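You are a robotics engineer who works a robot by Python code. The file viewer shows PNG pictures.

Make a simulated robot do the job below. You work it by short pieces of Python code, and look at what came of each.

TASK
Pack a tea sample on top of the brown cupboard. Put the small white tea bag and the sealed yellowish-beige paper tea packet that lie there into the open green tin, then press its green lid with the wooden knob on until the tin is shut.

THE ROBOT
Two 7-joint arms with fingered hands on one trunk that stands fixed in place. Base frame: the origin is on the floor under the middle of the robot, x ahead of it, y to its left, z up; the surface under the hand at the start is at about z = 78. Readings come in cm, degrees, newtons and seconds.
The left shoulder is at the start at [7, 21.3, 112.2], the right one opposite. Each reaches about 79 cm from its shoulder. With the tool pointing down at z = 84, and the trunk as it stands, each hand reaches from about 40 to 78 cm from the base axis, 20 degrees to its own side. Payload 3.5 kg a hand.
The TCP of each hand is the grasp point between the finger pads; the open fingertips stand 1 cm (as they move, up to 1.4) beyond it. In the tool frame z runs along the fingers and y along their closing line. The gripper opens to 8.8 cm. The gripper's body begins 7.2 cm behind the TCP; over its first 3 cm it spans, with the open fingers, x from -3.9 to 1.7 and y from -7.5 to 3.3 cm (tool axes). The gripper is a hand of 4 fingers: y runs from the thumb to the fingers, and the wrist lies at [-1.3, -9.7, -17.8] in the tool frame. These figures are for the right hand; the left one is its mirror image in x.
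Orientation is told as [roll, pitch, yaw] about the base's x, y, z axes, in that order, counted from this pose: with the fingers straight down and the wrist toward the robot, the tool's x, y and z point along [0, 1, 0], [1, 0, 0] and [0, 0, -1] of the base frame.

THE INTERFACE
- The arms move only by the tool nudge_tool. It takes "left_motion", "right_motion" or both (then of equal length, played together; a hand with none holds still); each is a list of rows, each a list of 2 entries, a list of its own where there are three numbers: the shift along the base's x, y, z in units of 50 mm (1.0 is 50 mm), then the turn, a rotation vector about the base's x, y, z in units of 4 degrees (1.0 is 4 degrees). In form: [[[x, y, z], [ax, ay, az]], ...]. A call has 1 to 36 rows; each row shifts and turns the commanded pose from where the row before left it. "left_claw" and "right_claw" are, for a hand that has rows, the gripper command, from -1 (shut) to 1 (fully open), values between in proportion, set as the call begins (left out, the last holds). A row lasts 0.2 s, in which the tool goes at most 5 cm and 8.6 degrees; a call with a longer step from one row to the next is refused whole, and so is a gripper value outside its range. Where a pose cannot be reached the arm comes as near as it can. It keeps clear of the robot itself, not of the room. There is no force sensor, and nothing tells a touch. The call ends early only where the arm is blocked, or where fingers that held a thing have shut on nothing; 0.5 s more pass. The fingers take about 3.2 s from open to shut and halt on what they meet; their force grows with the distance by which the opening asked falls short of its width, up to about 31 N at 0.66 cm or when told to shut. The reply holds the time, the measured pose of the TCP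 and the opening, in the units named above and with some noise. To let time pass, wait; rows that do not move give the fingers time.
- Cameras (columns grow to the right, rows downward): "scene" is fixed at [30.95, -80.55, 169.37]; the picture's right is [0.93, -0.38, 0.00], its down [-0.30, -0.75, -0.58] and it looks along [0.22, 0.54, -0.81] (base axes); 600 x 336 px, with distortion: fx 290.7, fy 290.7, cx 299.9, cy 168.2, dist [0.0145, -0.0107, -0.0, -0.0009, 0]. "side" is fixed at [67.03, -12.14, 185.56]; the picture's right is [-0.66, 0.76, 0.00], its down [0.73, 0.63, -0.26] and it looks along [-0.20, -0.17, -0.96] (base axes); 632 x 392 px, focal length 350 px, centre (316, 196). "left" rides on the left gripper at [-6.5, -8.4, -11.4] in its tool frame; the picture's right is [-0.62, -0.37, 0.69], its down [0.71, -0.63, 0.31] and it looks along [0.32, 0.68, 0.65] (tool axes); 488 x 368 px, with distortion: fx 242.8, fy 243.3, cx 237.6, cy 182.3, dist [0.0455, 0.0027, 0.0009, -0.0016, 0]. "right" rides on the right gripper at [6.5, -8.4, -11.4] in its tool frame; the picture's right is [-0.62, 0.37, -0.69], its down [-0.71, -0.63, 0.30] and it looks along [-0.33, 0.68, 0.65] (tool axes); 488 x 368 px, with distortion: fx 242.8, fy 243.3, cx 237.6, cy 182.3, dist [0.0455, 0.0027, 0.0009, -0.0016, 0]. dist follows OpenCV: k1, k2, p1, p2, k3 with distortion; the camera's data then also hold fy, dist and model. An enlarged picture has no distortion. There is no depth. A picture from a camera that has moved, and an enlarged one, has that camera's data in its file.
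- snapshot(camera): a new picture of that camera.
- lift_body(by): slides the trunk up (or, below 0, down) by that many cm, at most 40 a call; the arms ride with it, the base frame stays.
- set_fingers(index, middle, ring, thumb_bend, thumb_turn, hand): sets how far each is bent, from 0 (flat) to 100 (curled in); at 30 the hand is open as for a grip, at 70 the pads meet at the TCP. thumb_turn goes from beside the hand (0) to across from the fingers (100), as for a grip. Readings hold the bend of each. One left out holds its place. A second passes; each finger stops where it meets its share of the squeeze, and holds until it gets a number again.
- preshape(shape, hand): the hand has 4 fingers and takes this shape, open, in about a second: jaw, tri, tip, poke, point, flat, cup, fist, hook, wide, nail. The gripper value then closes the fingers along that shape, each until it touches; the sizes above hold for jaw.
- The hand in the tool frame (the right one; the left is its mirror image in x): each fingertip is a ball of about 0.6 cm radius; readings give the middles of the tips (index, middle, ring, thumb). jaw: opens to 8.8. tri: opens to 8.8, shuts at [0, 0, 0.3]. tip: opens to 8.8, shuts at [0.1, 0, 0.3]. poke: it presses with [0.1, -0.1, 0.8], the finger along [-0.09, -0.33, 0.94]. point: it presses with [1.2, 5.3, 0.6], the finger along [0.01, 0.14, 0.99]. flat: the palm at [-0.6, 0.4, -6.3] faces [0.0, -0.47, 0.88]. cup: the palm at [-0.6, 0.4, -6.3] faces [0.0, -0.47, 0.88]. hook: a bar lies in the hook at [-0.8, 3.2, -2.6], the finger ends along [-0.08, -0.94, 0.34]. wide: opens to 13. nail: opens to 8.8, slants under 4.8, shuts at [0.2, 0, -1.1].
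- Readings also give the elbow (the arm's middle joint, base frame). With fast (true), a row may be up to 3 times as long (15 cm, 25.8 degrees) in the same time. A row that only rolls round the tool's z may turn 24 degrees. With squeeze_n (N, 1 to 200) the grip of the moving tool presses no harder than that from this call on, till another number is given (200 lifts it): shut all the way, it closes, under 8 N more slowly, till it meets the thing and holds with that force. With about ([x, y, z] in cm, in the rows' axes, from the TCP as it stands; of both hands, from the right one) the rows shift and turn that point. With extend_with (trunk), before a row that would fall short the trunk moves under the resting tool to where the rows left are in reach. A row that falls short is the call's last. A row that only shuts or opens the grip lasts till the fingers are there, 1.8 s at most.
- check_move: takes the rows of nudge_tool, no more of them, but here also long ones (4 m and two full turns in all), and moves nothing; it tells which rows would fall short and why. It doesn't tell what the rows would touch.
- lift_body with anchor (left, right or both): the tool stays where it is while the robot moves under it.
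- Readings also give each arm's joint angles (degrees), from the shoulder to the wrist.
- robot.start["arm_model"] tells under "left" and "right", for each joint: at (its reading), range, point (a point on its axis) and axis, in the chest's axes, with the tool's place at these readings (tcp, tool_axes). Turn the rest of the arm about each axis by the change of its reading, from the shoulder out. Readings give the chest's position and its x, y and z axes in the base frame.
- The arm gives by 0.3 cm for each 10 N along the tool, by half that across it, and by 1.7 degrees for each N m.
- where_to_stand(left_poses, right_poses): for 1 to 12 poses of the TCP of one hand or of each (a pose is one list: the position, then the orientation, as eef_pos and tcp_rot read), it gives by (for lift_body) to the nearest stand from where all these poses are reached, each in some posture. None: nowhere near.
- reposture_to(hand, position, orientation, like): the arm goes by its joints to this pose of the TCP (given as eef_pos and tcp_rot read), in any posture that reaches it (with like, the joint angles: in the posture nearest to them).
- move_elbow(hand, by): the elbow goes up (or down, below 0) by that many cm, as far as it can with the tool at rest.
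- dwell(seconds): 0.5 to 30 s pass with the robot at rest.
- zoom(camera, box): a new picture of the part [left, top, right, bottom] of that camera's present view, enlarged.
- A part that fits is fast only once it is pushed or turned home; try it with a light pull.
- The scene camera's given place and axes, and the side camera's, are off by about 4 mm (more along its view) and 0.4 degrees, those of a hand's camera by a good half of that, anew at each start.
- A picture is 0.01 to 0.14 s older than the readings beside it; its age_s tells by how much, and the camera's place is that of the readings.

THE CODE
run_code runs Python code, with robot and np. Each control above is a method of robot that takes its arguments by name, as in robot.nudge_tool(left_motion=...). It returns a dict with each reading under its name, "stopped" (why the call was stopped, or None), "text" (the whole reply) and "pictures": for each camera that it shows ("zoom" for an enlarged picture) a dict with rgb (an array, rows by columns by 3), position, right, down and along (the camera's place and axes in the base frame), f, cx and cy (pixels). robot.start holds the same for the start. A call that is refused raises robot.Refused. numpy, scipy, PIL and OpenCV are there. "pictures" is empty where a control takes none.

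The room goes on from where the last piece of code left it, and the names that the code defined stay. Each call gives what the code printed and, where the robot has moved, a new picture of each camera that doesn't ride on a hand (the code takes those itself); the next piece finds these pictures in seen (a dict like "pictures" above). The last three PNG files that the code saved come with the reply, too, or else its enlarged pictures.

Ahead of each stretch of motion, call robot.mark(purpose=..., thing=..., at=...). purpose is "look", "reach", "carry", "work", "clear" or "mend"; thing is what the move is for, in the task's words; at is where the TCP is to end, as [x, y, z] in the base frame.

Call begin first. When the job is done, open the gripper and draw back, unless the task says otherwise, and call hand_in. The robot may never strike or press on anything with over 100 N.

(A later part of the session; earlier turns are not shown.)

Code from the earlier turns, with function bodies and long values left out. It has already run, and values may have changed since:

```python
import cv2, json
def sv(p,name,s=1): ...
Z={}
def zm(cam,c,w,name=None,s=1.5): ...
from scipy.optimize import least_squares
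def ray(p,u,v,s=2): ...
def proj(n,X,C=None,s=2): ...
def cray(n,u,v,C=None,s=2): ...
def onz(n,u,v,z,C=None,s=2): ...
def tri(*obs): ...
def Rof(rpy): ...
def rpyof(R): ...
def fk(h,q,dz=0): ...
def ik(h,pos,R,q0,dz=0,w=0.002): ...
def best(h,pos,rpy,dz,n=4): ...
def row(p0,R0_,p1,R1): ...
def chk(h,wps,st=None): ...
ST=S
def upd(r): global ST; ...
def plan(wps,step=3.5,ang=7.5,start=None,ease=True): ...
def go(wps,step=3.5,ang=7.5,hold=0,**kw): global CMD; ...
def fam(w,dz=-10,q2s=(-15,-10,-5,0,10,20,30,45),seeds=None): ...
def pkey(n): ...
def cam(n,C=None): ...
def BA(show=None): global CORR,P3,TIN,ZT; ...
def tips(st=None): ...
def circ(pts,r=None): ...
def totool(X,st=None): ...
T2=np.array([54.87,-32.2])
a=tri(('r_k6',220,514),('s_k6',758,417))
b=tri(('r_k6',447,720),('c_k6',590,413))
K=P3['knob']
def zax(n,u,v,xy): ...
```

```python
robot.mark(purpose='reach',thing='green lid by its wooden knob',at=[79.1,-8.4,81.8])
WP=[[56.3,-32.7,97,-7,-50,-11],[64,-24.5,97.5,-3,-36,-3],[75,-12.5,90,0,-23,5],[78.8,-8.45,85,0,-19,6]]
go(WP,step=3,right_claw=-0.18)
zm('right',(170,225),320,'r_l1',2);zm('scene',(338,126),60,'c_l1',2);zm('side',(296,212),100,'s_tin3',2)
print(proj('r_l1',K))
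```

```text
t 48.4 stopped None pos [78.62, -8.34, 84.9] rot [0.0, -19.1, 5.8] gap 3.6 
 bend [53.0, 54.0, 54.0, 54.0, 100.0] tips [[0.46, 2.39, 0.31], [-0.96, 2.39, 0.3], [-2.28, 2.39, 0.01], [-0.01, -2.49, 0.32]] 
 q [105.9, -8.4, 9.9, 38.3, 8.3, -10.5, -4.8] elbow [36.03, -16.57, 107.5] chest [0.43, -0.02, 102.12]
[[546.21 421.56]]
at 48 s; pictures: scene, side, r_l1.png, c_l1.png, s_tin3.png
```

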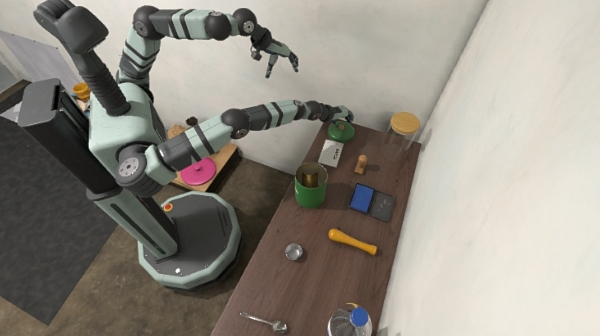

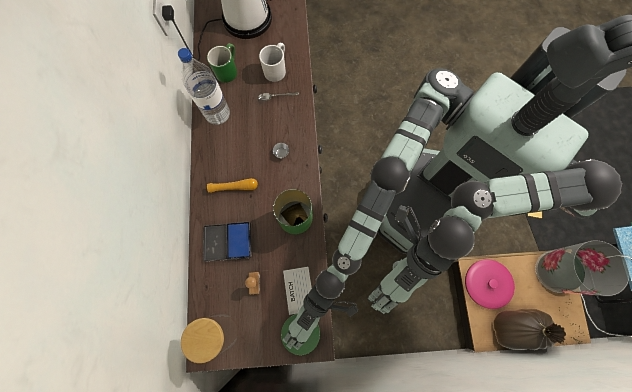

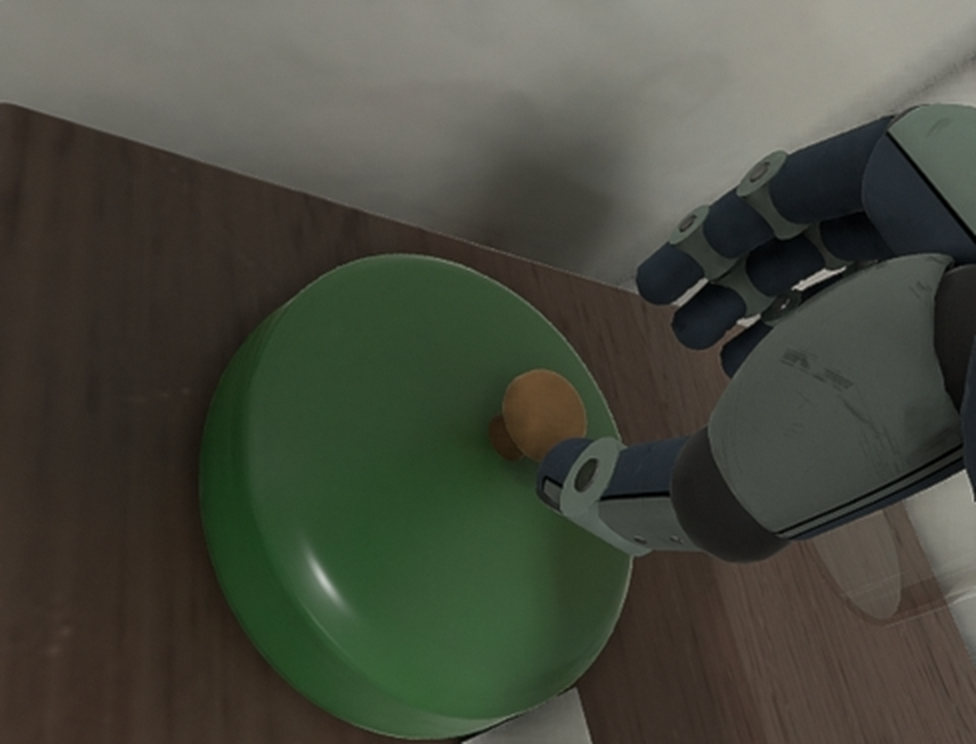

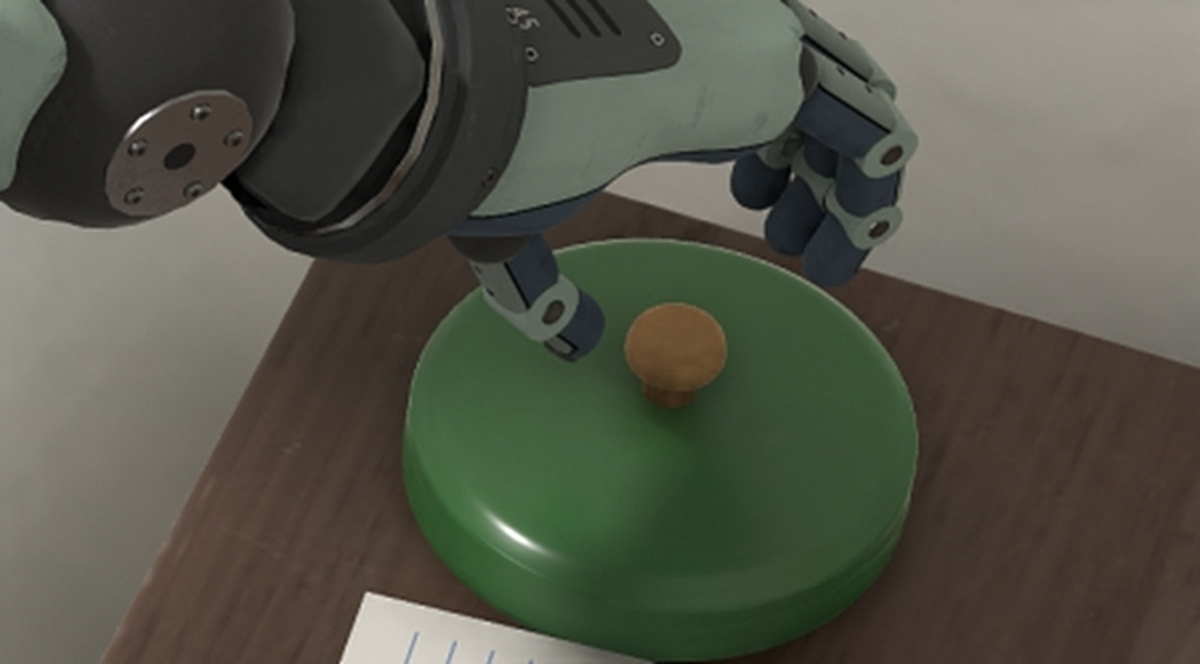

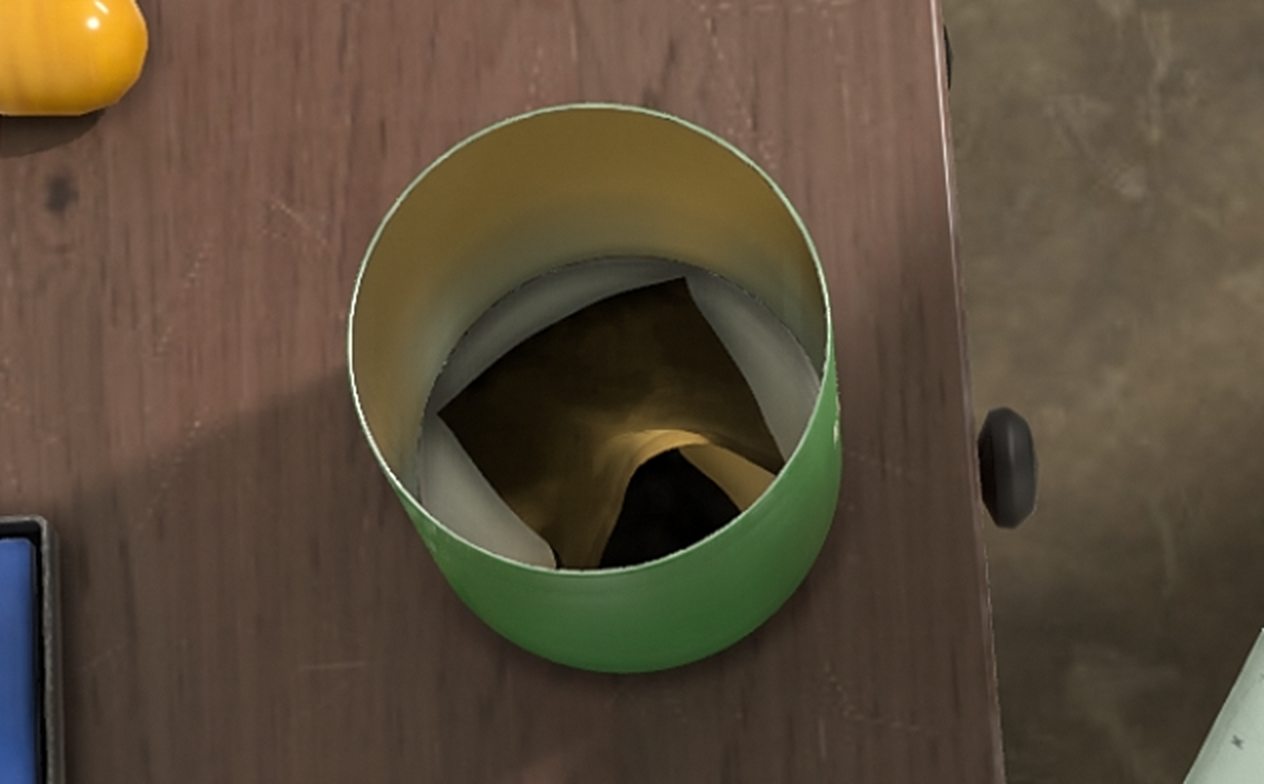

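```python
zm('scene',(312,180),80,'c_tin3',2)
print(tri(('r_l1',544,416),('c_l1',675,347),('s_lid',634,431)))
GL=[79.25,-8.45,82.05,0,-17.3,6]
rows,Q=plan([GL],1.2);t=robot.check_move(right_motion=rows)['text'];print(t)
if t.startswith('every'):
    robot.mark(purpose='reach',thing='green lid by its wooden knob',at=GL[:3])
    go([GL],step=1.2);print(tips())
    zm('right',(190,225),280,'r_l2',2);zm('scene',(338,126),60,'c_l2',2)
```

```text
(array([79.21, -8.54, 81.86]), array([0.09, 0.04, 0.06]))
every row is in reach
right fingertips at the last pose, as now bent (base frame): [[81.6, -7.7, 82.5], [81.8, -9.2, 82.5], [81.8, -10.5, 82.8], [77.0, -8.7, 81.0]]
t 49.6 stopped None pos [79.27, -8.33, 82.35] rot [0.0, -17.5, 6.2] gap 3.64 
 bend [53.0, 54.0, 54.0, 53.0, 100.0] tips [[0.46, 2.39, 0.31], [-0.96, 2.39, 0.3], [-2.28, 2.39, 0.01], [-0.01, -2.49, 0.32]] 
 q [96.5, -9.3, 8.0, 23.7, 7.4, -17.5, -5.7] elbow [35.84, -16.36, 102.9] chest [0.22, 0.05, 102.12]
[[ 81.58  -7.62  82.77]
 [ 81.73  -9.03  82.78]
 [ 81.79 -10.35  83.06]
 [ 77.01  -8.59  81.3 ]]
at 50 s; pictures: scene, side, c_tin3.png, r_l2.png, c_l2.png
```

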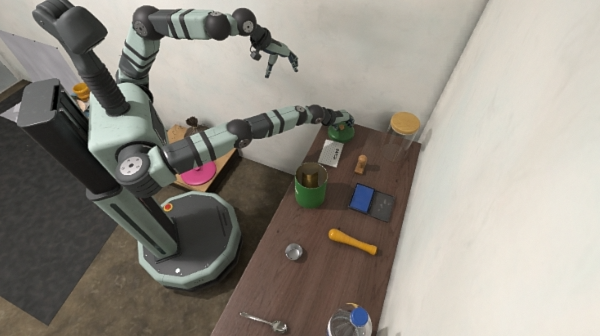

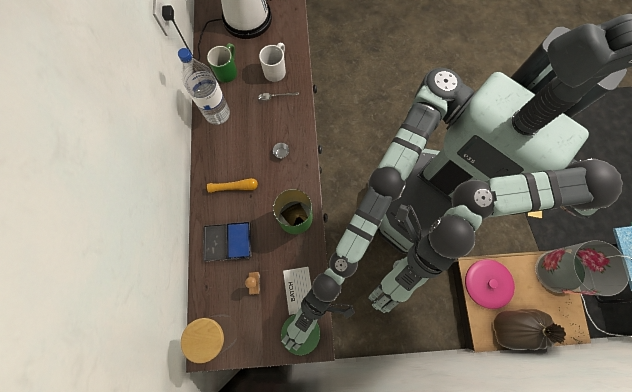

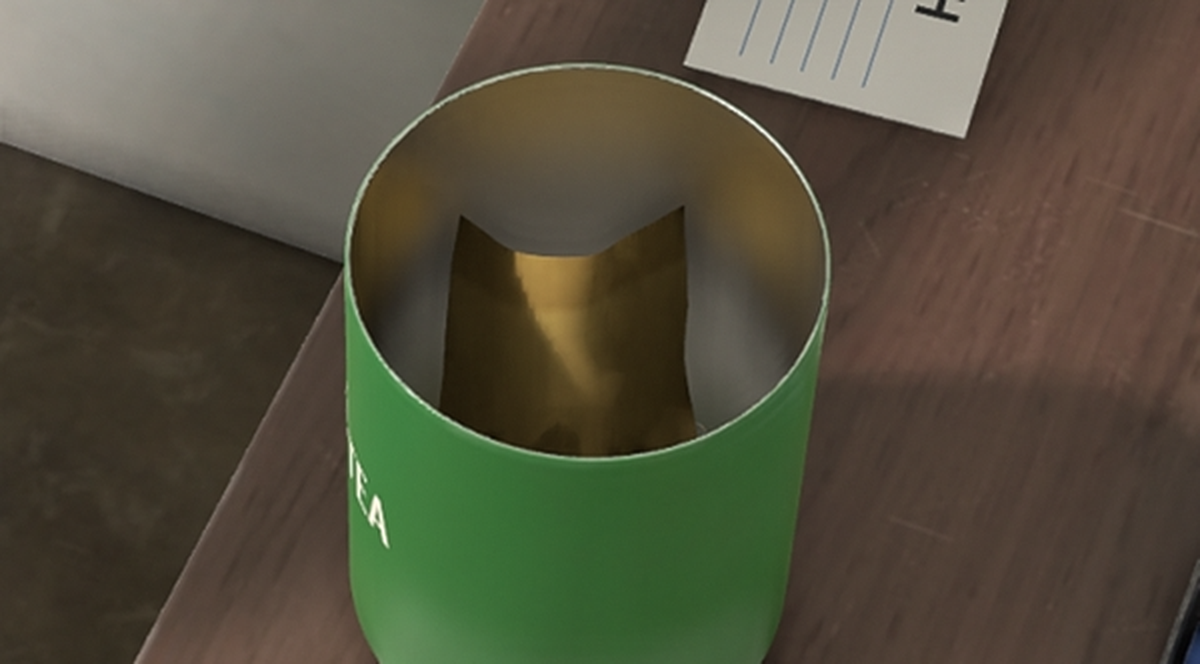

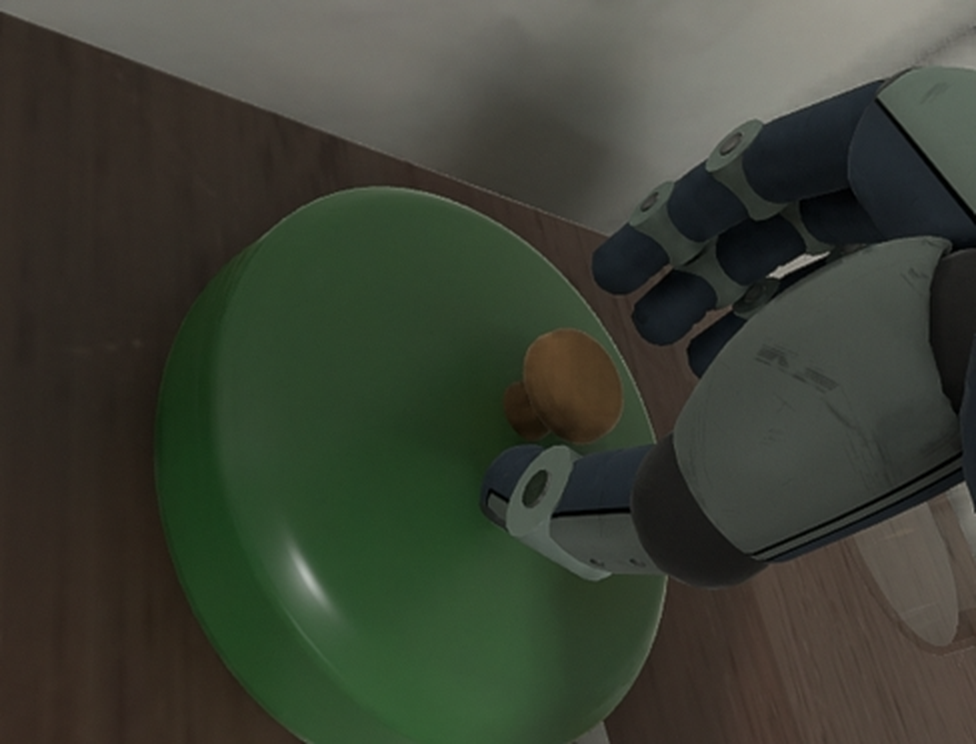

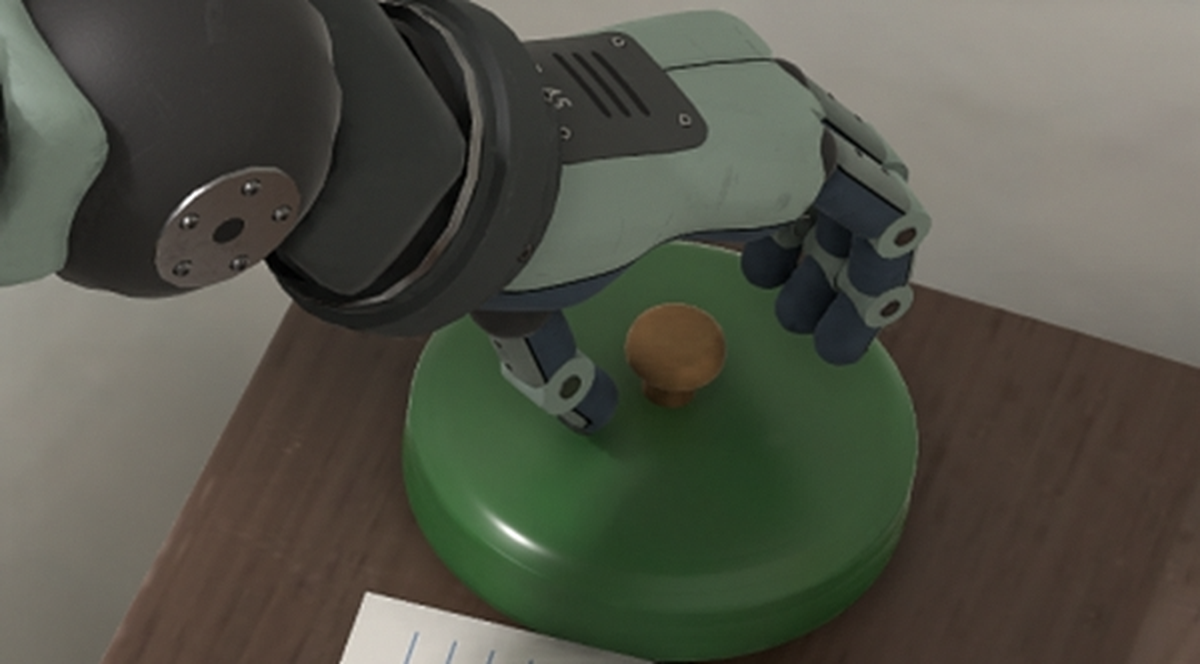

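```python
print('packet top',tri(('s_tin3',668,447),('c_tin3',555,255)))
zm('right',(205,235),100,'r_l3',2)
Z['l_x']=robot.snapshot(camera='left')['pictures']['left'];uv=proj('l_x',K,s=1)[0];print(uv)
zm('left',uv,130,'l_l3',2)
zm('scene',(342,128),30,'c_l3',2)
print(ST['text'])
```

```text
packet top (array([ 55.2 , -29.87,  88.19]), array([0.01, 0.01]))
[318.04 142.71]
time: 49.6
left_eef_pos: [56.17, -2.61, 110.62]
left_tcp_rot: [0.0, 0.1, 0.1]
left_finger_gap: 8.77
left_shape: jaw
left_bend: [30.0, 30.0, 30.0, 30.0, 97.0]
left_fingertips: [[-0.48, 4.93, 0.22], [0.82, 5.01, 0.34], [2.35, 5.03, -0.08], [0.03, -4.93, 0.13]]
left_joint angles: [152.6, -14.4, 39.2, 59.6, 47.3, -48.4, -8.2]
left_elbow: [21.85, 12.18, 126.08]
right_eef_pos: [79.27, -8.33, 82.35]
right_tcp_rot: [0.0, -17.5, 6.2]
right_finger_gap: 3.64
right_shape: jaw
right_bend: [53.0, 54.0, 54.0, 53.0, 100.0]
right_fingertips: [[0.46, 2.39, 0.31], [-0.96, 2.39, 0.3], [-2.28, 2.39, 0.01], [-0.01, -2.49, 0.32]]
right_joint angles: [96.5, -9.3, 8.0, 23.7, 7.4, -17.5, -5.7]
right_elbow: [35.84, -16.36, 102.9]
right joints allow a turn about the tool's z of: [10.0, -10.0]
trunk travel left (down, up): [-58.5, 25.5]
chest position: [0.22, 0.05, 102.12]
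chest axes: [[1.0, -0.0001, -0.0026], [0.0001, 1.0, 0.0004], [0.0026, -0.0004, 1.0]]
at 50 s; pictures: r_l3.png, l_l3.png, c_l3.png
```

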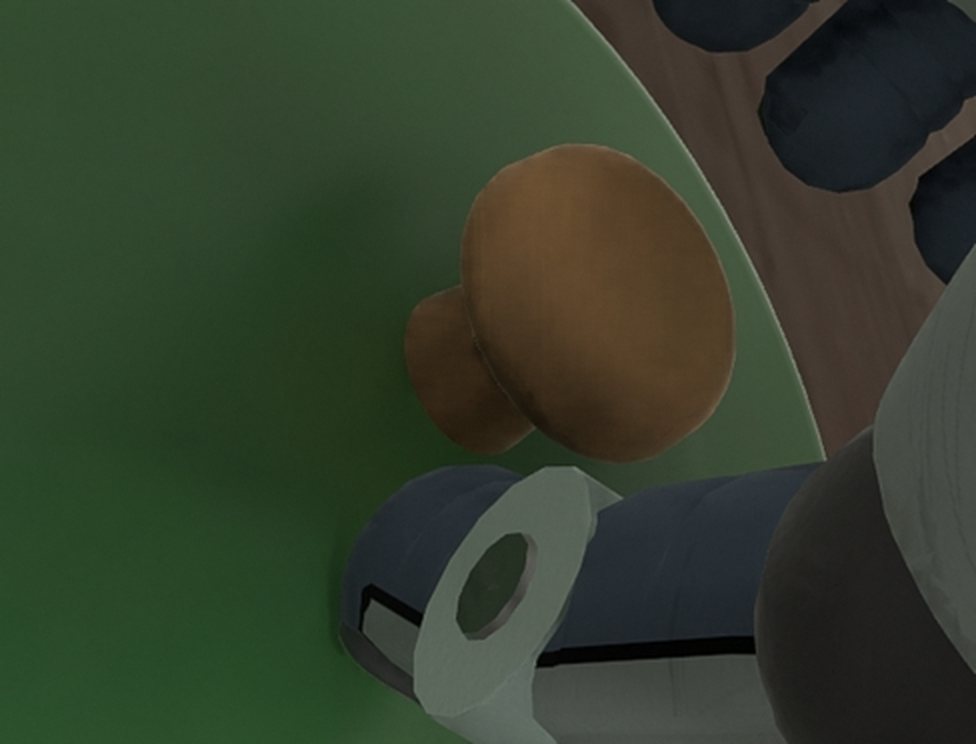

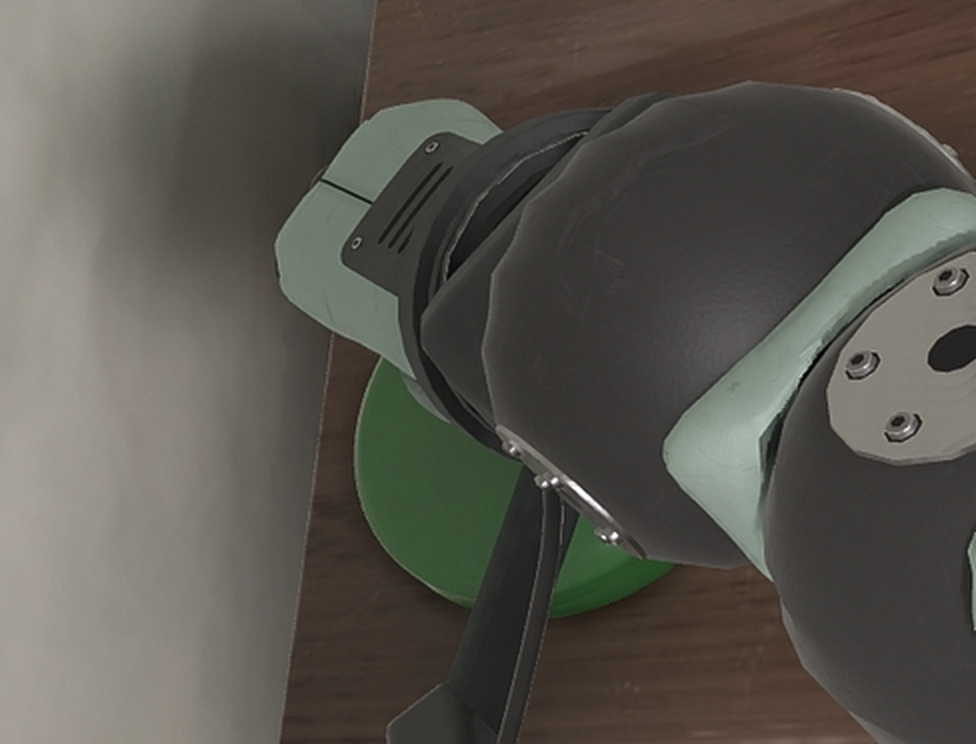

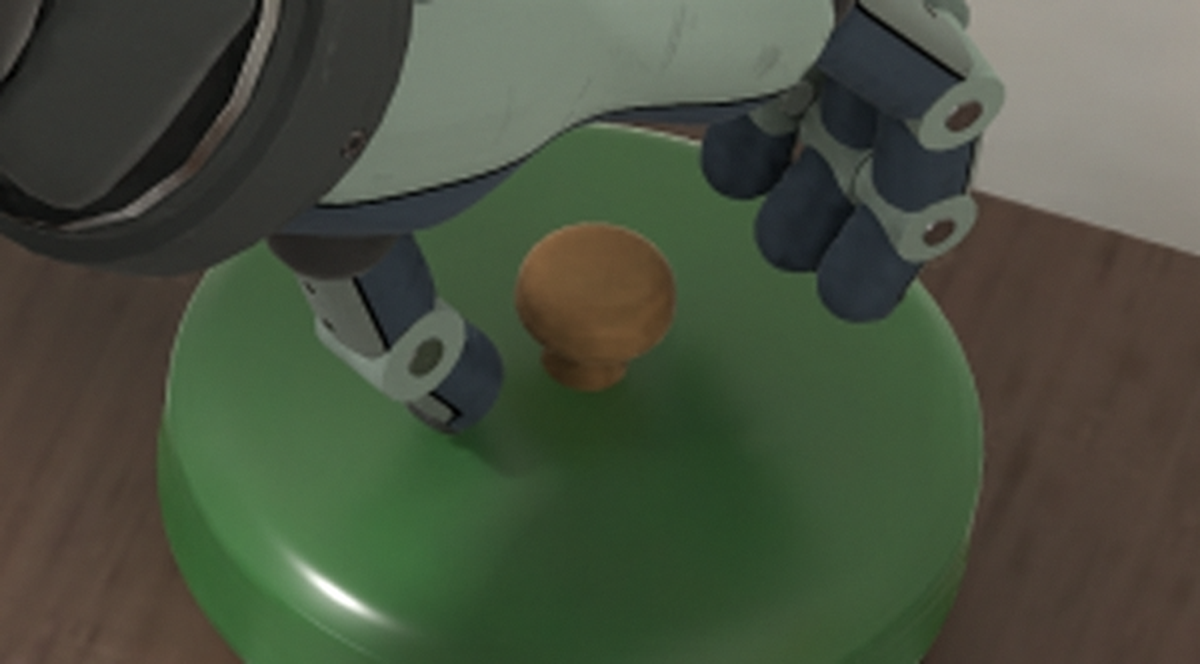

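```python
K=np.array([79.2,-8.55,81.87])
for off in(1.6,1.9,2.3):
  for pit in(-5,-7,-9):
    R=Rof([0,pit,6]);p=np.array([K[0],K[1],81.55])-R@np.array([-0.15,off,0.3])
    q,e=ik('right',p,R,np.array(ST['right_joint angles']),-10,w=.0005)
    rows,Q=plan([[79.2,-8.45,82.8,0,-16.5,6],list(p+[.18,-.1,.1])+[0,pit,6]],1.2)
    print(off,pit,p,q[3].round(1),round(e,2),robot.check_move(right_motion=rows)['text'][:110].split('\n')[0])
```

```text
1.6 -5 [77.57 -8.57 81.71] 11.2 0.95 right hand would fall short: row 3 (row 3: the arm is stretched; short by 0.6 cm and 4.0 degrees; no clear pos
1.6 -7 [77.57 -8.57 81.65] 11.2 0.55 right hand would fall short: row 3 (row 3: the arm is stretched; short by 0.7 cm and 4.0 degrees; no clear pos
1.6 -9 [77.57 -8.57 81.6 ] 11.2 0.15 right hand would fall short: row 4 (row 4: the arm is stretched; short by 0.4 cm and 1.0 degrees; the last pos
1.9 -5 [77.28 -8.6  81.68] 11.2 0.73 right hand would fall short: row 3 (row 3: the arm is stretched; short by 0.8 cm and 5.0 degrees; no clear pos
1.9 -7 [77.27 -8.6  81.62] 11.2 0.33 right hand would fall short: row 3 (row 3: the arm is stretched; short by 0.6 cm and 3.0 degrees; no clear pos
1.9 -9 [77.27 -8.6  81.55] 15.8 0.0 every row is in reach
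2.3 -5 [76.88 -8.64 81.65] 11.2 0.44 right hand would fall short: row 3 (row 3: the arm is stretched; short by 0.9 cm and 5.0 degrees; no clear pos
2.3 -7 [76.88 -8.64 81.57] 11.3 0.04 every row is in reach
2.3 -9 [76.88 -8.64 81.49] 24.7 0.0 every row is in reach
at 50 s; pictures: scene, side
```

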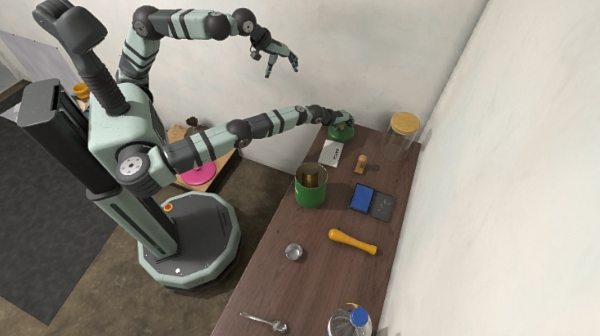

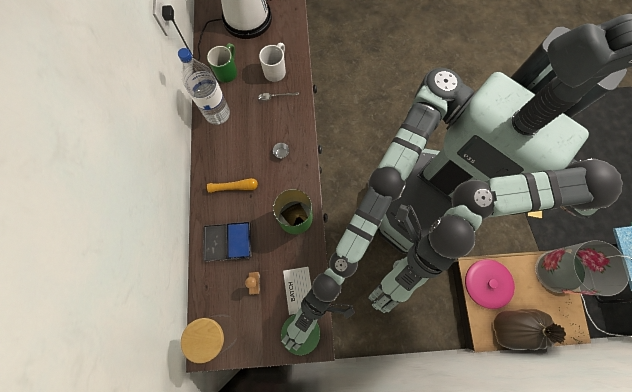

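```python
robot.mark(purpose='reach',thing='green lid by its wooden knob',at=[77.0,-8.65,81.55])
upd(robot.set_fingers(index=36,middle=36,ring=36,hand='right'))
go([[79.15,-8.45,82.75,0,-16.8,6],[77.1,-8.72,82.5,0,-8.5,6]],step=1.0,ang=4,squeeze_n=14)
upd(robot.set_fingers(thumb_bend=73,hand='right'));print(tips())
zm('right',(205,205),180,'r_l4',2);zm('scene',(342,128),40,'c_l4',2)
```

```text
t 50.8 stopped None pos [79.27, -8.33, 82.34] rot [0.0, -17.5, 6.2] gap 4.66 
 bend [42.0, 40.0, 39.0, 51.0, 100.0] tips [[0.47, 3.71, 0.36], [-0.98, 3.76, 0.41], [-2.32, 3.98, 0.08], [-0.05, -2.5, 0.14]] 
 q [96.6, -9.3, 8.0, 23.7, 7.4, -17.6, -5.7] elbow [35.84, -16.36, 102.9] chest [0.23, 0.05, 102.11]
t 52.8 stopped None pos [77.13, -8.76, 82.39] rot [0.0, -8.7, 6.0] gap 5.35 
 bend [36.0, 36.0, 36.0, 49.0, 100.0] tips [[0.49, 4.28, 0.29], [-0.91, 4.31, 0.24], [-2.28, 4.25, 0.13], [0.05, -2.53, 0.26]] 
 q [99.6, -9.4, 8.4, 25.4, 8.9, -27.5, -5.7] elbow [36.01, -15.99, 103.99] chest [0.4, -0.05, 102.01]
t 53.8 stopped None pos [77.21, -8.76, 82.4] rot [0.1, -8.7, 6.0] gap 3.02 
 bend [36.0, 36.0, 36.0, 75.0, 100.0] tips [[0.49, 4.28, 0.29], [-0.91, 4.31, 0.24], [-2.28, 4.25, 0.13], [0.22, -0.21, 0.17]] 
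 q [99.7, -9.4, 8.4, 25.5, 9.0, -27.4, -5.7] elbow [36.06, -16.15, 104.14] chest [0.4, -0.05, 102.01]
[[ 81.41  -7.83  82.76]
 [ 81.58  -9.22  82.81]
 [ 81.65 -10.59  82.91]
 [ 77.01  -8.56  82.2 ]]
at 54 s; pictures: scene, side, r_l4.png, c_l4.png
```

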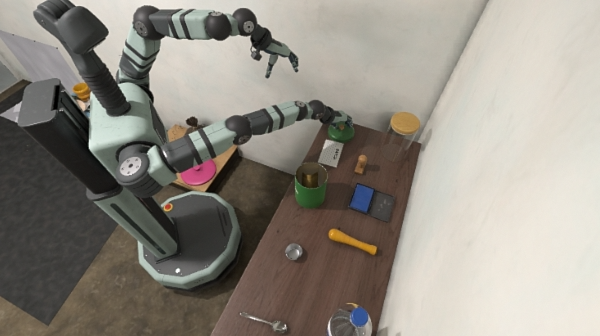

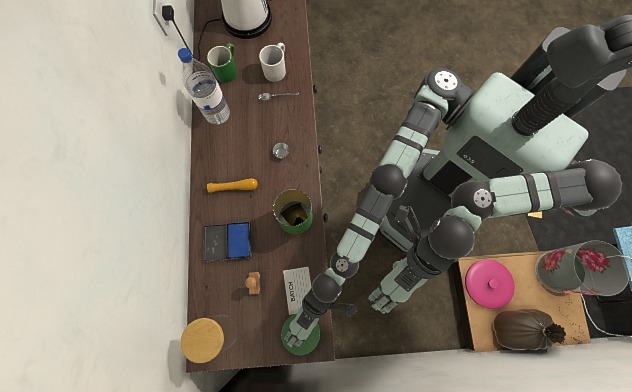

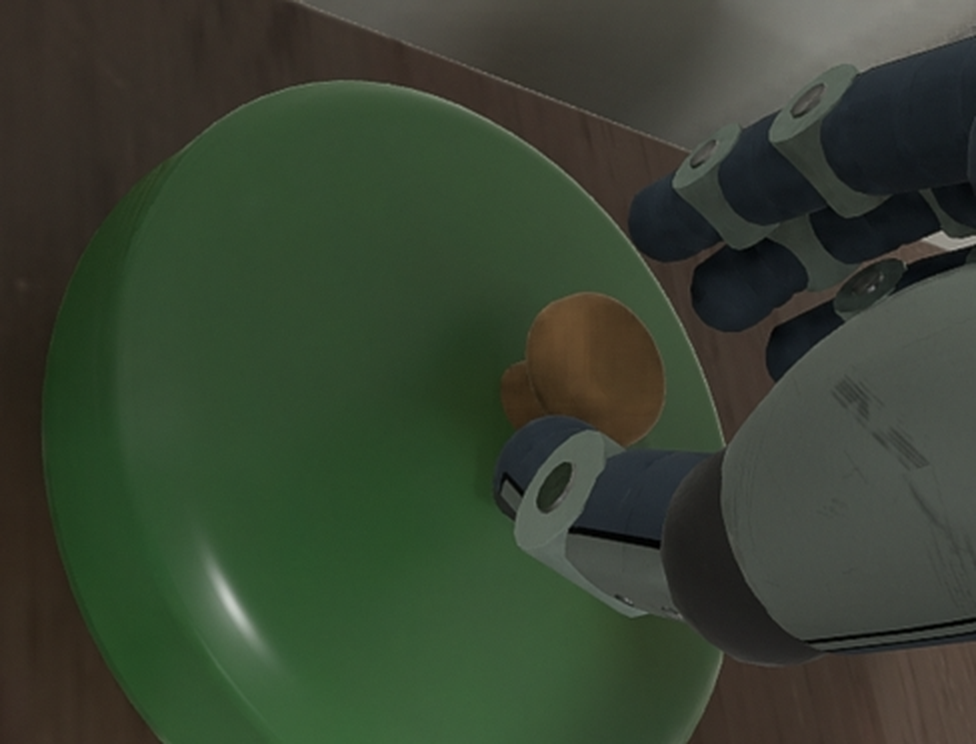

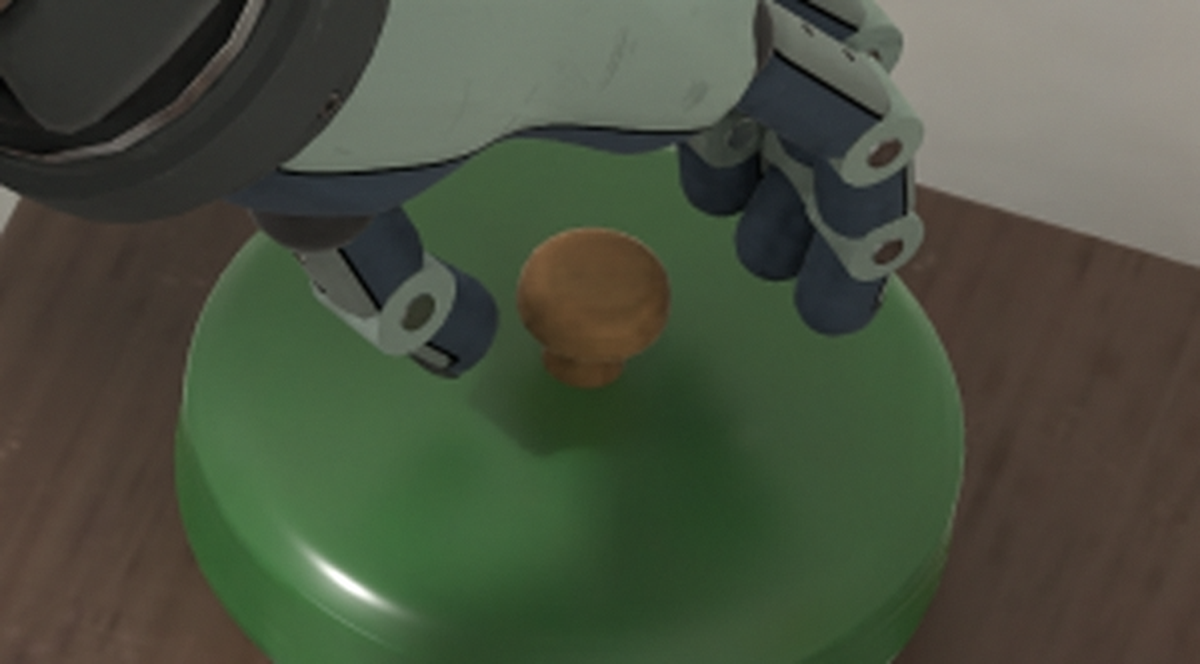

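```python
GL=[76.9,-8.72,81.62,0,-7.7,6]
rows,Q=plan([GL],0.6);t=robot.check_move(right_motion=rows)['text'];print(t)
if t.startswith('every'):
    robot.mark(purpose='reach',thing='green lid by its wooden knob',at=GL[:3])
    go([GL],step=0.6);print(tips())
    upd(robot.set_fingers(index=46,middle=46,thumb_bend=92,hand='right'));print(tips())
    zm('right',(190,205),240,'r_l5',2);zm('scene',(342,130),50,'c_l5',2)
```

```text
every row is in reach
right fingertips at the last pose, as now bent (base frame): [[81.2, -7.7, 81.9], [81.3, -9.1, 81.9], [81.4, -10.5, 82.1], [76.7, -8.5, 81.5]]
t 54.7 stopped None pos [76.96, -8.63, 81.64] rot [-0.1, -7.8, 5.9] gap 2.98 
 bend [36.0, 36.0, 36.0, 76.0, 100.0] tips [[0.49, 4.28, 0.29], [-0.91, 4.31, 0.24], [-2.28, 4.25, 0.13], [0.21, -0.04, 0.13]] 
 q [98.0, -9.6, 7.8, 23.5, 9.0, -28.7, -5.7] elbow [36.26, -16.01, 103.37] chest [0.4, -0.05, 102.01]
[[ 81.17  -7.7   81.93]
 [ 81.33  -9.09  81.99]
 [ 81.4  -10.46  82.09]
 [ 76.92  -8.42  81.51]]
t 55.9 stopped None pos [76.95, -8.61, 81.68] rot [-0.1, -8.0, 6.0] gap 1.24 
 bend [38.0, 44.0, 36.0, 100.0, 78.0] tips [[0.55, 4.15, 0.35], [-0.96, 3.5, 0.35], [-2.28, 4.25, 0.13], [0.76, 1.63, -1.0]] 
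 q [98.1, -9.7, 7.9, 23.8, 9.0, -28.4, -5.7] elbow [36.3, -15.98, 103.4] chest [0.36, -0.04, 102.01]
[[ 81.03  -7.63  81.91]
 [ 80.55  -9.2   81.82]
 [ 81.39 -10.44  82.15]
 [ 78.34  -7.7   82.9 ]]
at 56 s; pictures: scene, side, r_l5.png, c_l5.png
```

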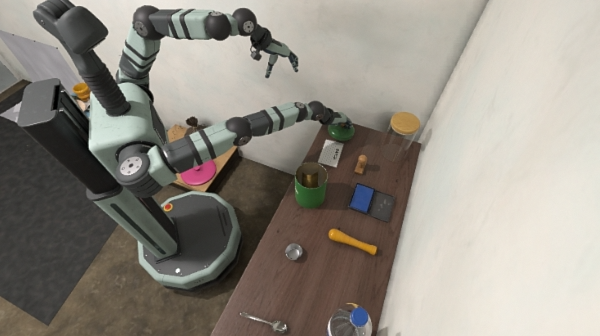

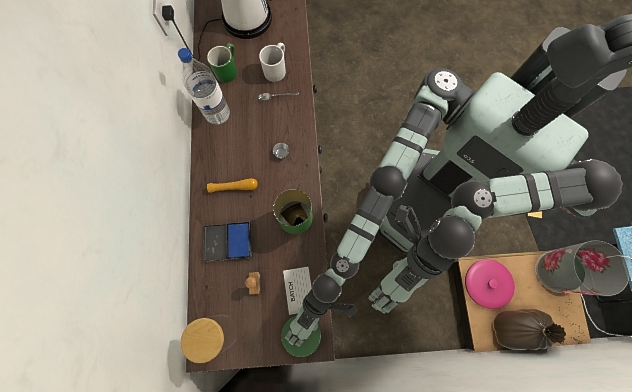

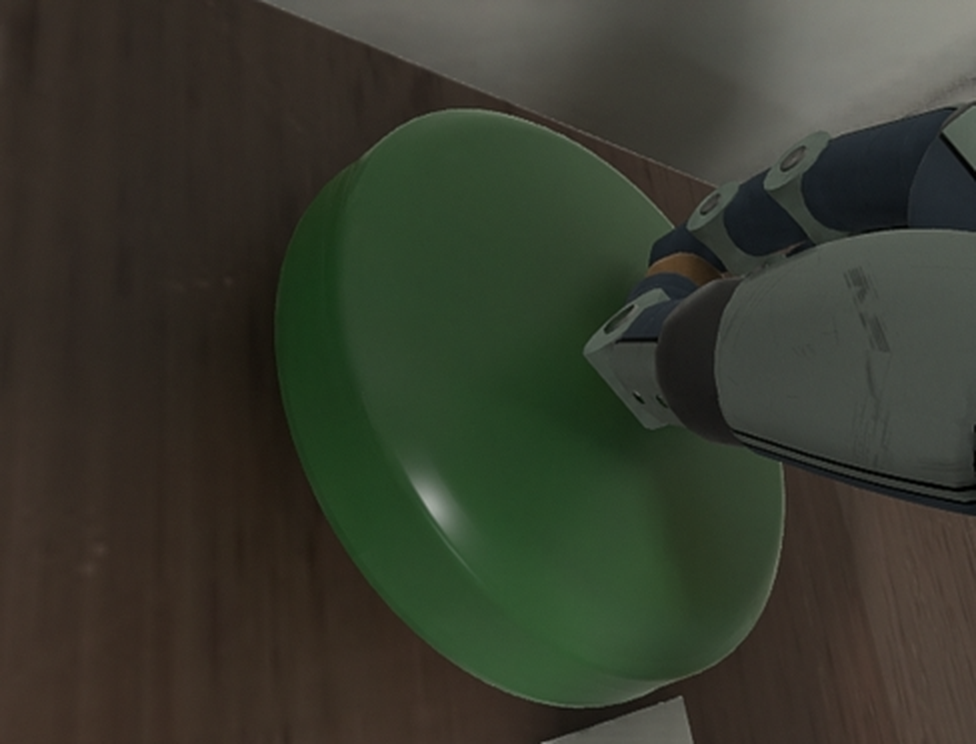

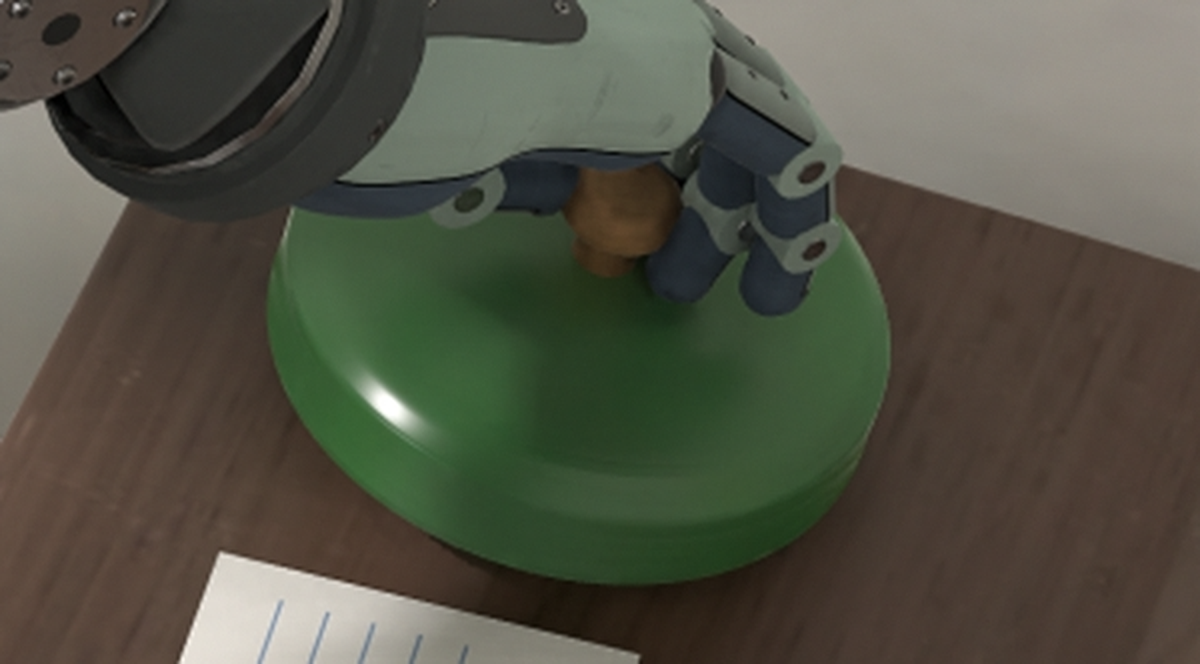

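```python
from scipy.spatial import ConvexHull
def contour(n,box=None,excl=None):
    im=cv2.resize(np.asarray(Z[n]['rgb']).astype(np.float32),None,fx=2,fy=2,interpolation=cv2.INTER_CUBIC)
    im=cv2.GaussianBlur(im,(0,0),1.0);R_,G_,B_=im[...,0],im[...,1],im[...,2]
    m=((G_>1.1*R_)&(G_>1.2*B_)).astype(np.uint8)
    m=cv2.morphologyEx(m,cv2.MORPH_OPEN,np.ones((7,7),np.uint8))
    cs,_=cv2.findContours(m,cv2.RETR_EXTERNAL,cv2.CHAIN_APPROX_NONE);c=max(cs,key=cv2.contourArea)[:,0]
    tab=((R_>1.1*G_)&(R_<1.75*B_)).astype(np.uint8);tab=cv2.dilate(cv2.erode(tab,np.ones((5,5),np.uint8)),np.ones((17,17),np.uint8))
    H,W=m.shape;k=(tab[c[:,1],c[:,0]]>0)&(c[:,0]>4)&(c[:,1]>4)&(c[:,0]<W-5)&(c[:,1]<H-5)
    c=c[k].astype(float);return c[::max(1,len(c)//70)]
th=np.linspace(0,2*np.pi,120,endpoint=False)
def lidpts(pr):
    R_,h1,r2,h2,r3,h3,h4=pr
    return np.vstack([np.column_stack([r*np.cos(th),r*np.sin(th),np.full(len(th),h)]) for r,h in((R_,0),(R_,h1),(r2,h2),(r3,h3),(r3/2,h3+(h4-h3)*.75),(.5,h4))])
def lidres(n,pts,pose,pr):
    X=lidpts(pr)@cv2.Rodrigues(np.radians([pose[3],pose[4],0]))[0].T+pose[:3]
    eq=ConvexHull(proj(n,X)).equations
    o,R,p=cam(n);sc=((pose[:3]-o)@R[:,2])/p['f']/2
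    return (pts@eq[:,:2].T+eq[:,2]).max(1)*sc
ns=['s_lid','c_lid','l_knob','r_knob','r_l1','r_l2','r_l4','c_l1'];CT={n:contour(n) for n in ns}
def f(x):
    pose=np.array([x[0],x[1],x[2],0,0]);pr=[x[3],x[4],5.2,x[5],4.4,x[6],80.6-x[2]]
    return np.concatenate([lidres(n,CT[n]+x[7+2*i:9+2*i],pose,pr) for i,n in enumerate(ns)]+[x[7:]*.02])
s=least_squares(f,[79.16,-8.58,78.2,5.5,1.4,1.8,2.1]+[0]*16,loss='soft_l1',f_scale=.03);print(s.x,np.median(np.abs(s.fun)),{n:len(c) for n,c in CT.items()})
x=s.x;PR=[x[3],x[4],5.2,x[5],4.4,x[6],80.6-x[2]];KH=81.9-x[2]
def fitlid(D,x0,knobs=()):
    def f(p):
        r=[lidres(n,np.array(c,float),p,PR) for n,c in D.items()]
        for n,u,v in knobs:
            o,d=cray(n,u,v);r.append(2*np.cross(p[:3]+cv2.Rodrigues(np.radians([p[3],p[4],0]))[0][:,2]*KH-o,d))
        return np.concatenate(r)
    s=least_squares(f,np.array(x0,float),loss='soft_l1',f_scale=.03,x_scale=[1,1,1,10,10])
    nrm=cv2.Rodrigues(np.radians([s.x[3],s.x[4],0]))[0][:,2]
    print('lid',s.x,'res',np.median(np.abs(s.fun)).round(3),np.abs(s.fun).max().round(2),'tool',totool(s.x[:3]),np.round(nrm@Rof(ST['right_tcp_rot']),3).tolist())
    return s.x,nrm
for D in(['r_l5'],['c_l5'],['r_l5','c_l5']): fitlid({n:contour(n) for n in D},[79,-8,79,0,10])
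```

```text
[ 79.25  -8.48  78.14   5.48   1.51   1.83   1.73   1.76   6.58   1.98  -5.1  -10.33   2.1   -4.53  -0.56   2.08   0.32  -1.3    6.93  -1.71   3.75
   0.96  -7.93] 0.009561503033050409 {'s_lid': 73, 'c_lid': 74, 'l_knob': 71, 'r_knob': 73, 'r_l1': 71, 'r_l2': 74, 'r_l4': 71, 'c_l1': 75}
lid [79.4  -8.37 78.59 -1.44  6.14] res 0.011 0.04 tool [-0.01  2.01  3.41] [0.012, 0.246, -0.969]
lid [79.31 -8.03 78.76  2.31  7.35] res 0.008 0.52 tool [0.33 1.98 3.23] [-0.055, 0.26, -0.964]
lid [79.22 -8.25 78.78 -1.02  7.57] res 0.04 0.43 tool [0.13 1.87 3.19] [0.002, 0.27, -0.963]
at 56 s; pictures: none, as the robot has not moved
```

```python
robot.mark(purpose='carry',thing='green lid',at=[52.3,-32.0,93.5])
go([[76.7,-8.75,83.2,0,-15,6]],step=0.6,ang=2.5)
zm('right',(190,205),240,'r_l6',2);zm('scene',(342,128),50,'c_l6',2)
for D in(['r_l6'],['c_l6'],['r_l6','c_l6']): fitlid({n:contour(n) for n in D},[79,-8,80.5,0,0])
```

```text
t 57.5 stopped None pos [76.72, -8.94, 83.22] rot [0.2, -14.8, 5.9] gap 1.16 
 bend [40.0, 42.0, 36.0, 100.0, 84.0] tips [[0.66, 4.07, 0.34], [-1.1, 3.69, 0.26], [-2.28, 4.25, 0.13], [0.3, 1.73, -0.97]] 
 q [108.4, -7.4, 11.1, 44.7, 8.7, -11.0, -5.2] elbow [35.45, -17.01, 108.72] chest [0.4, -0.05, 102.01]
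lid [79.36 -9.   80.56 -5.28  0.44] res 0.008 0.05 tool [-0.35  1.85  3.24] [0.094, 0.271, -0.958]
lid [79.38 -9.04 80.35 -5.04  0.51] res 0.011 0.04 tool [-0.38  1.82  3.44] [0.09, 0.272, -0.958]
lid [79.37 -9.04 80.44 -4.76  1.27] res 0.032 0.13 tool [-0.38  1.83  3.35] [0.084, 0.284, -0.955]
at 58 s; pictures: scene, side, r_l6.png, c_l6.png
```

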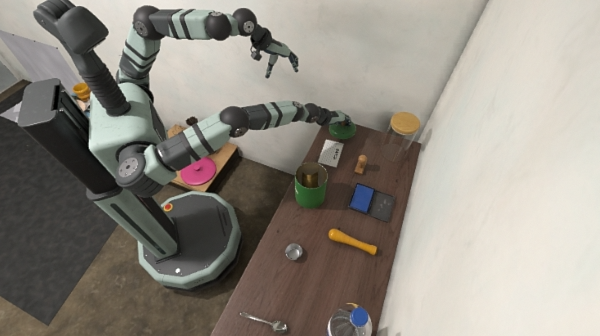

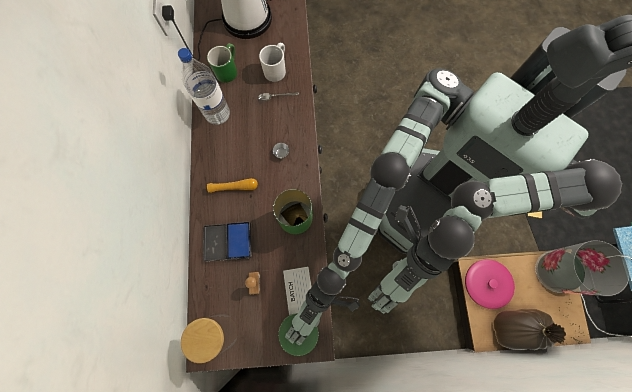

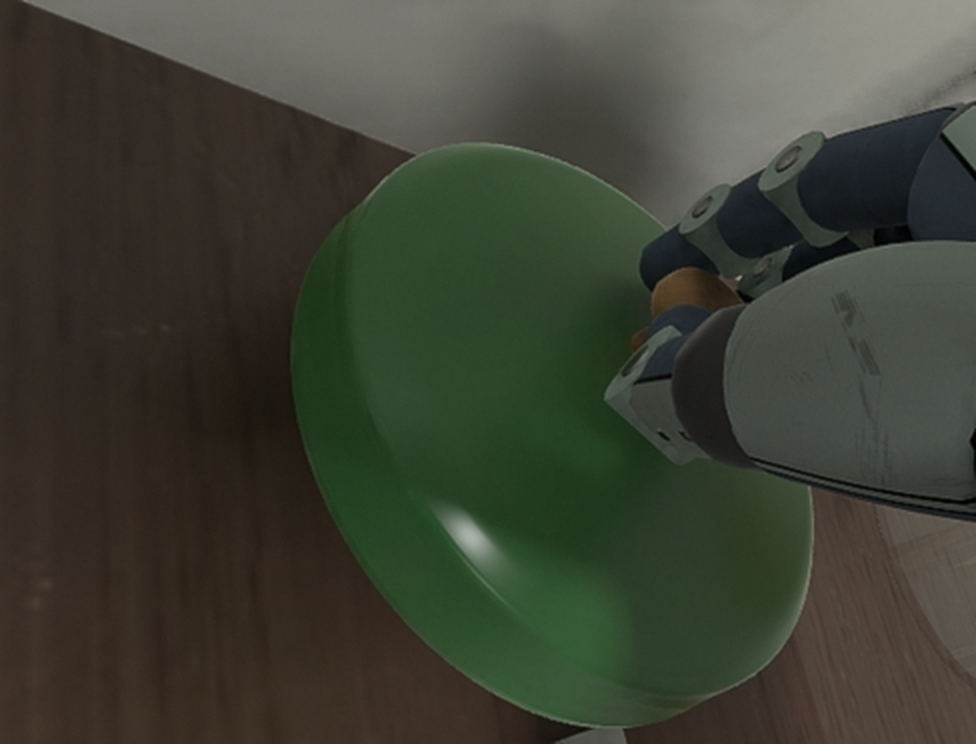

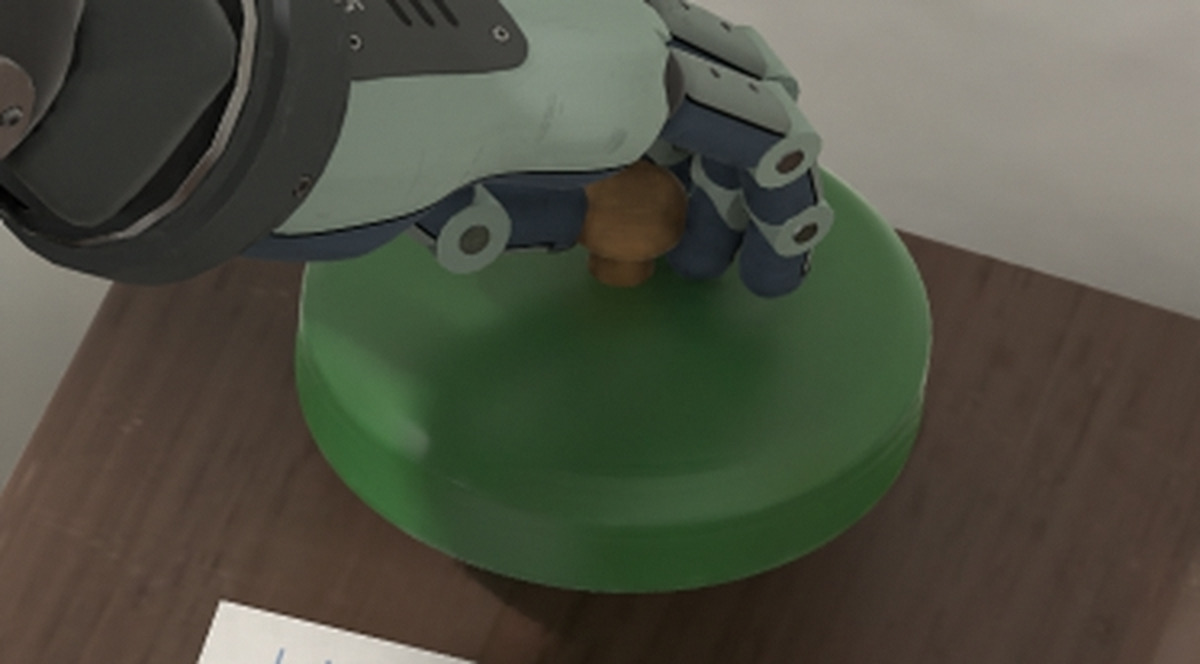

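```python
LT=np.array([-0.37,1.83,3.35]);LN=np.array([0.09,0.275,-0.957])
def lidpose(c,yaw):
    n=LN/np.linalg.norm(LN)
    s=least_squares(lambda a:(Rof([a[0],a[1],yaw])@n)[:2],[0,-15]);rpy=[s.x[0],s.x[1],yaw]
    return [float(a) for a in list(np.array(c)-Rof(rpy)@LT)+rpy]
print('tin',circ([onz('s_tin3',*uv,TIN[2]) for uv in[(594,104),(349,345),(831,335),(588,571)]]),circ([onz('c_tin3',*uv,TIN[2]) for uv in[(585,65),(346,262),(829,265),(588,459)]]))
WP=[lidpose([77,-11,86],5),lidpose([67,-20.5,94.5],0),lidpose([58,-29,95],-5),lidpose([54.87,-32.2,93.3],-6)]
rows,Q=plan(WP+[lidpose([54.87,-32.2,89],-6)],2.2);t=robot.check_move(right_motion=rows)['text'];print(np.array(WP),t)
if t.startswith('every'):
    robot.mark(purpose='carry',thing='green lid',at=lidpose([54.87,-32.2,91],-6)[:3])
    go(WP,step=2.2)
    zm('right',(170,225),320,'r_l7',2);zm('scene',(312,176),90,'c_l7',2);zm('side',(296,212),100,'s_l7',2)
```

```text
tin (array([ 54.85, -32.21,   5.22]), np.float64(0.01311325797396723)) (array([ 54.85, -32.22,   5.21]), np.float64(0.027308641363277708))
[[ 74.32 -11.18  88.74   5.37 -15.97   5.  ]
 [ 64.31 -20.45  97.24   5.37 -15.97   0.  ]
 [ 55.33 -28.71  97.74   5.37 -15.97  -5.  ]
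 [ 52.2  -31.86  96.04   5.37 -15.97  -6.  ]] every row is in reach
right fingertips at the last pose, as now bent (base frame): [[56.2, -31.6, 92.6], [55.8, -33.3, 92.4], [56.2, -34.6, 92.6], [53.6, -31.8, 93.2]]
t 62.6 stopped None pos [52.28, -31.73, 95.94] rot [5.5, -15.9, -5.8] gap 1.16 
 bend [40.0, 42.0, 36.0, 100.0, 84.0] tips [[0.66, 4.07, 0.34], [-1.1, 3.69, 0.26], [-2.31, 4.28, 0.15], [0.3, 1.73, -0.97]] 
 q [169.7, 18.5, -14.6, 121.3, -4.9, 6.5, -16.7] elbow [14.77, -31.68, 128.81] chest [0.28, -0.17, 102.11]
at 63 s; pictures: scene, side, r_l7.png, c_l7.png, s_l7.png
```

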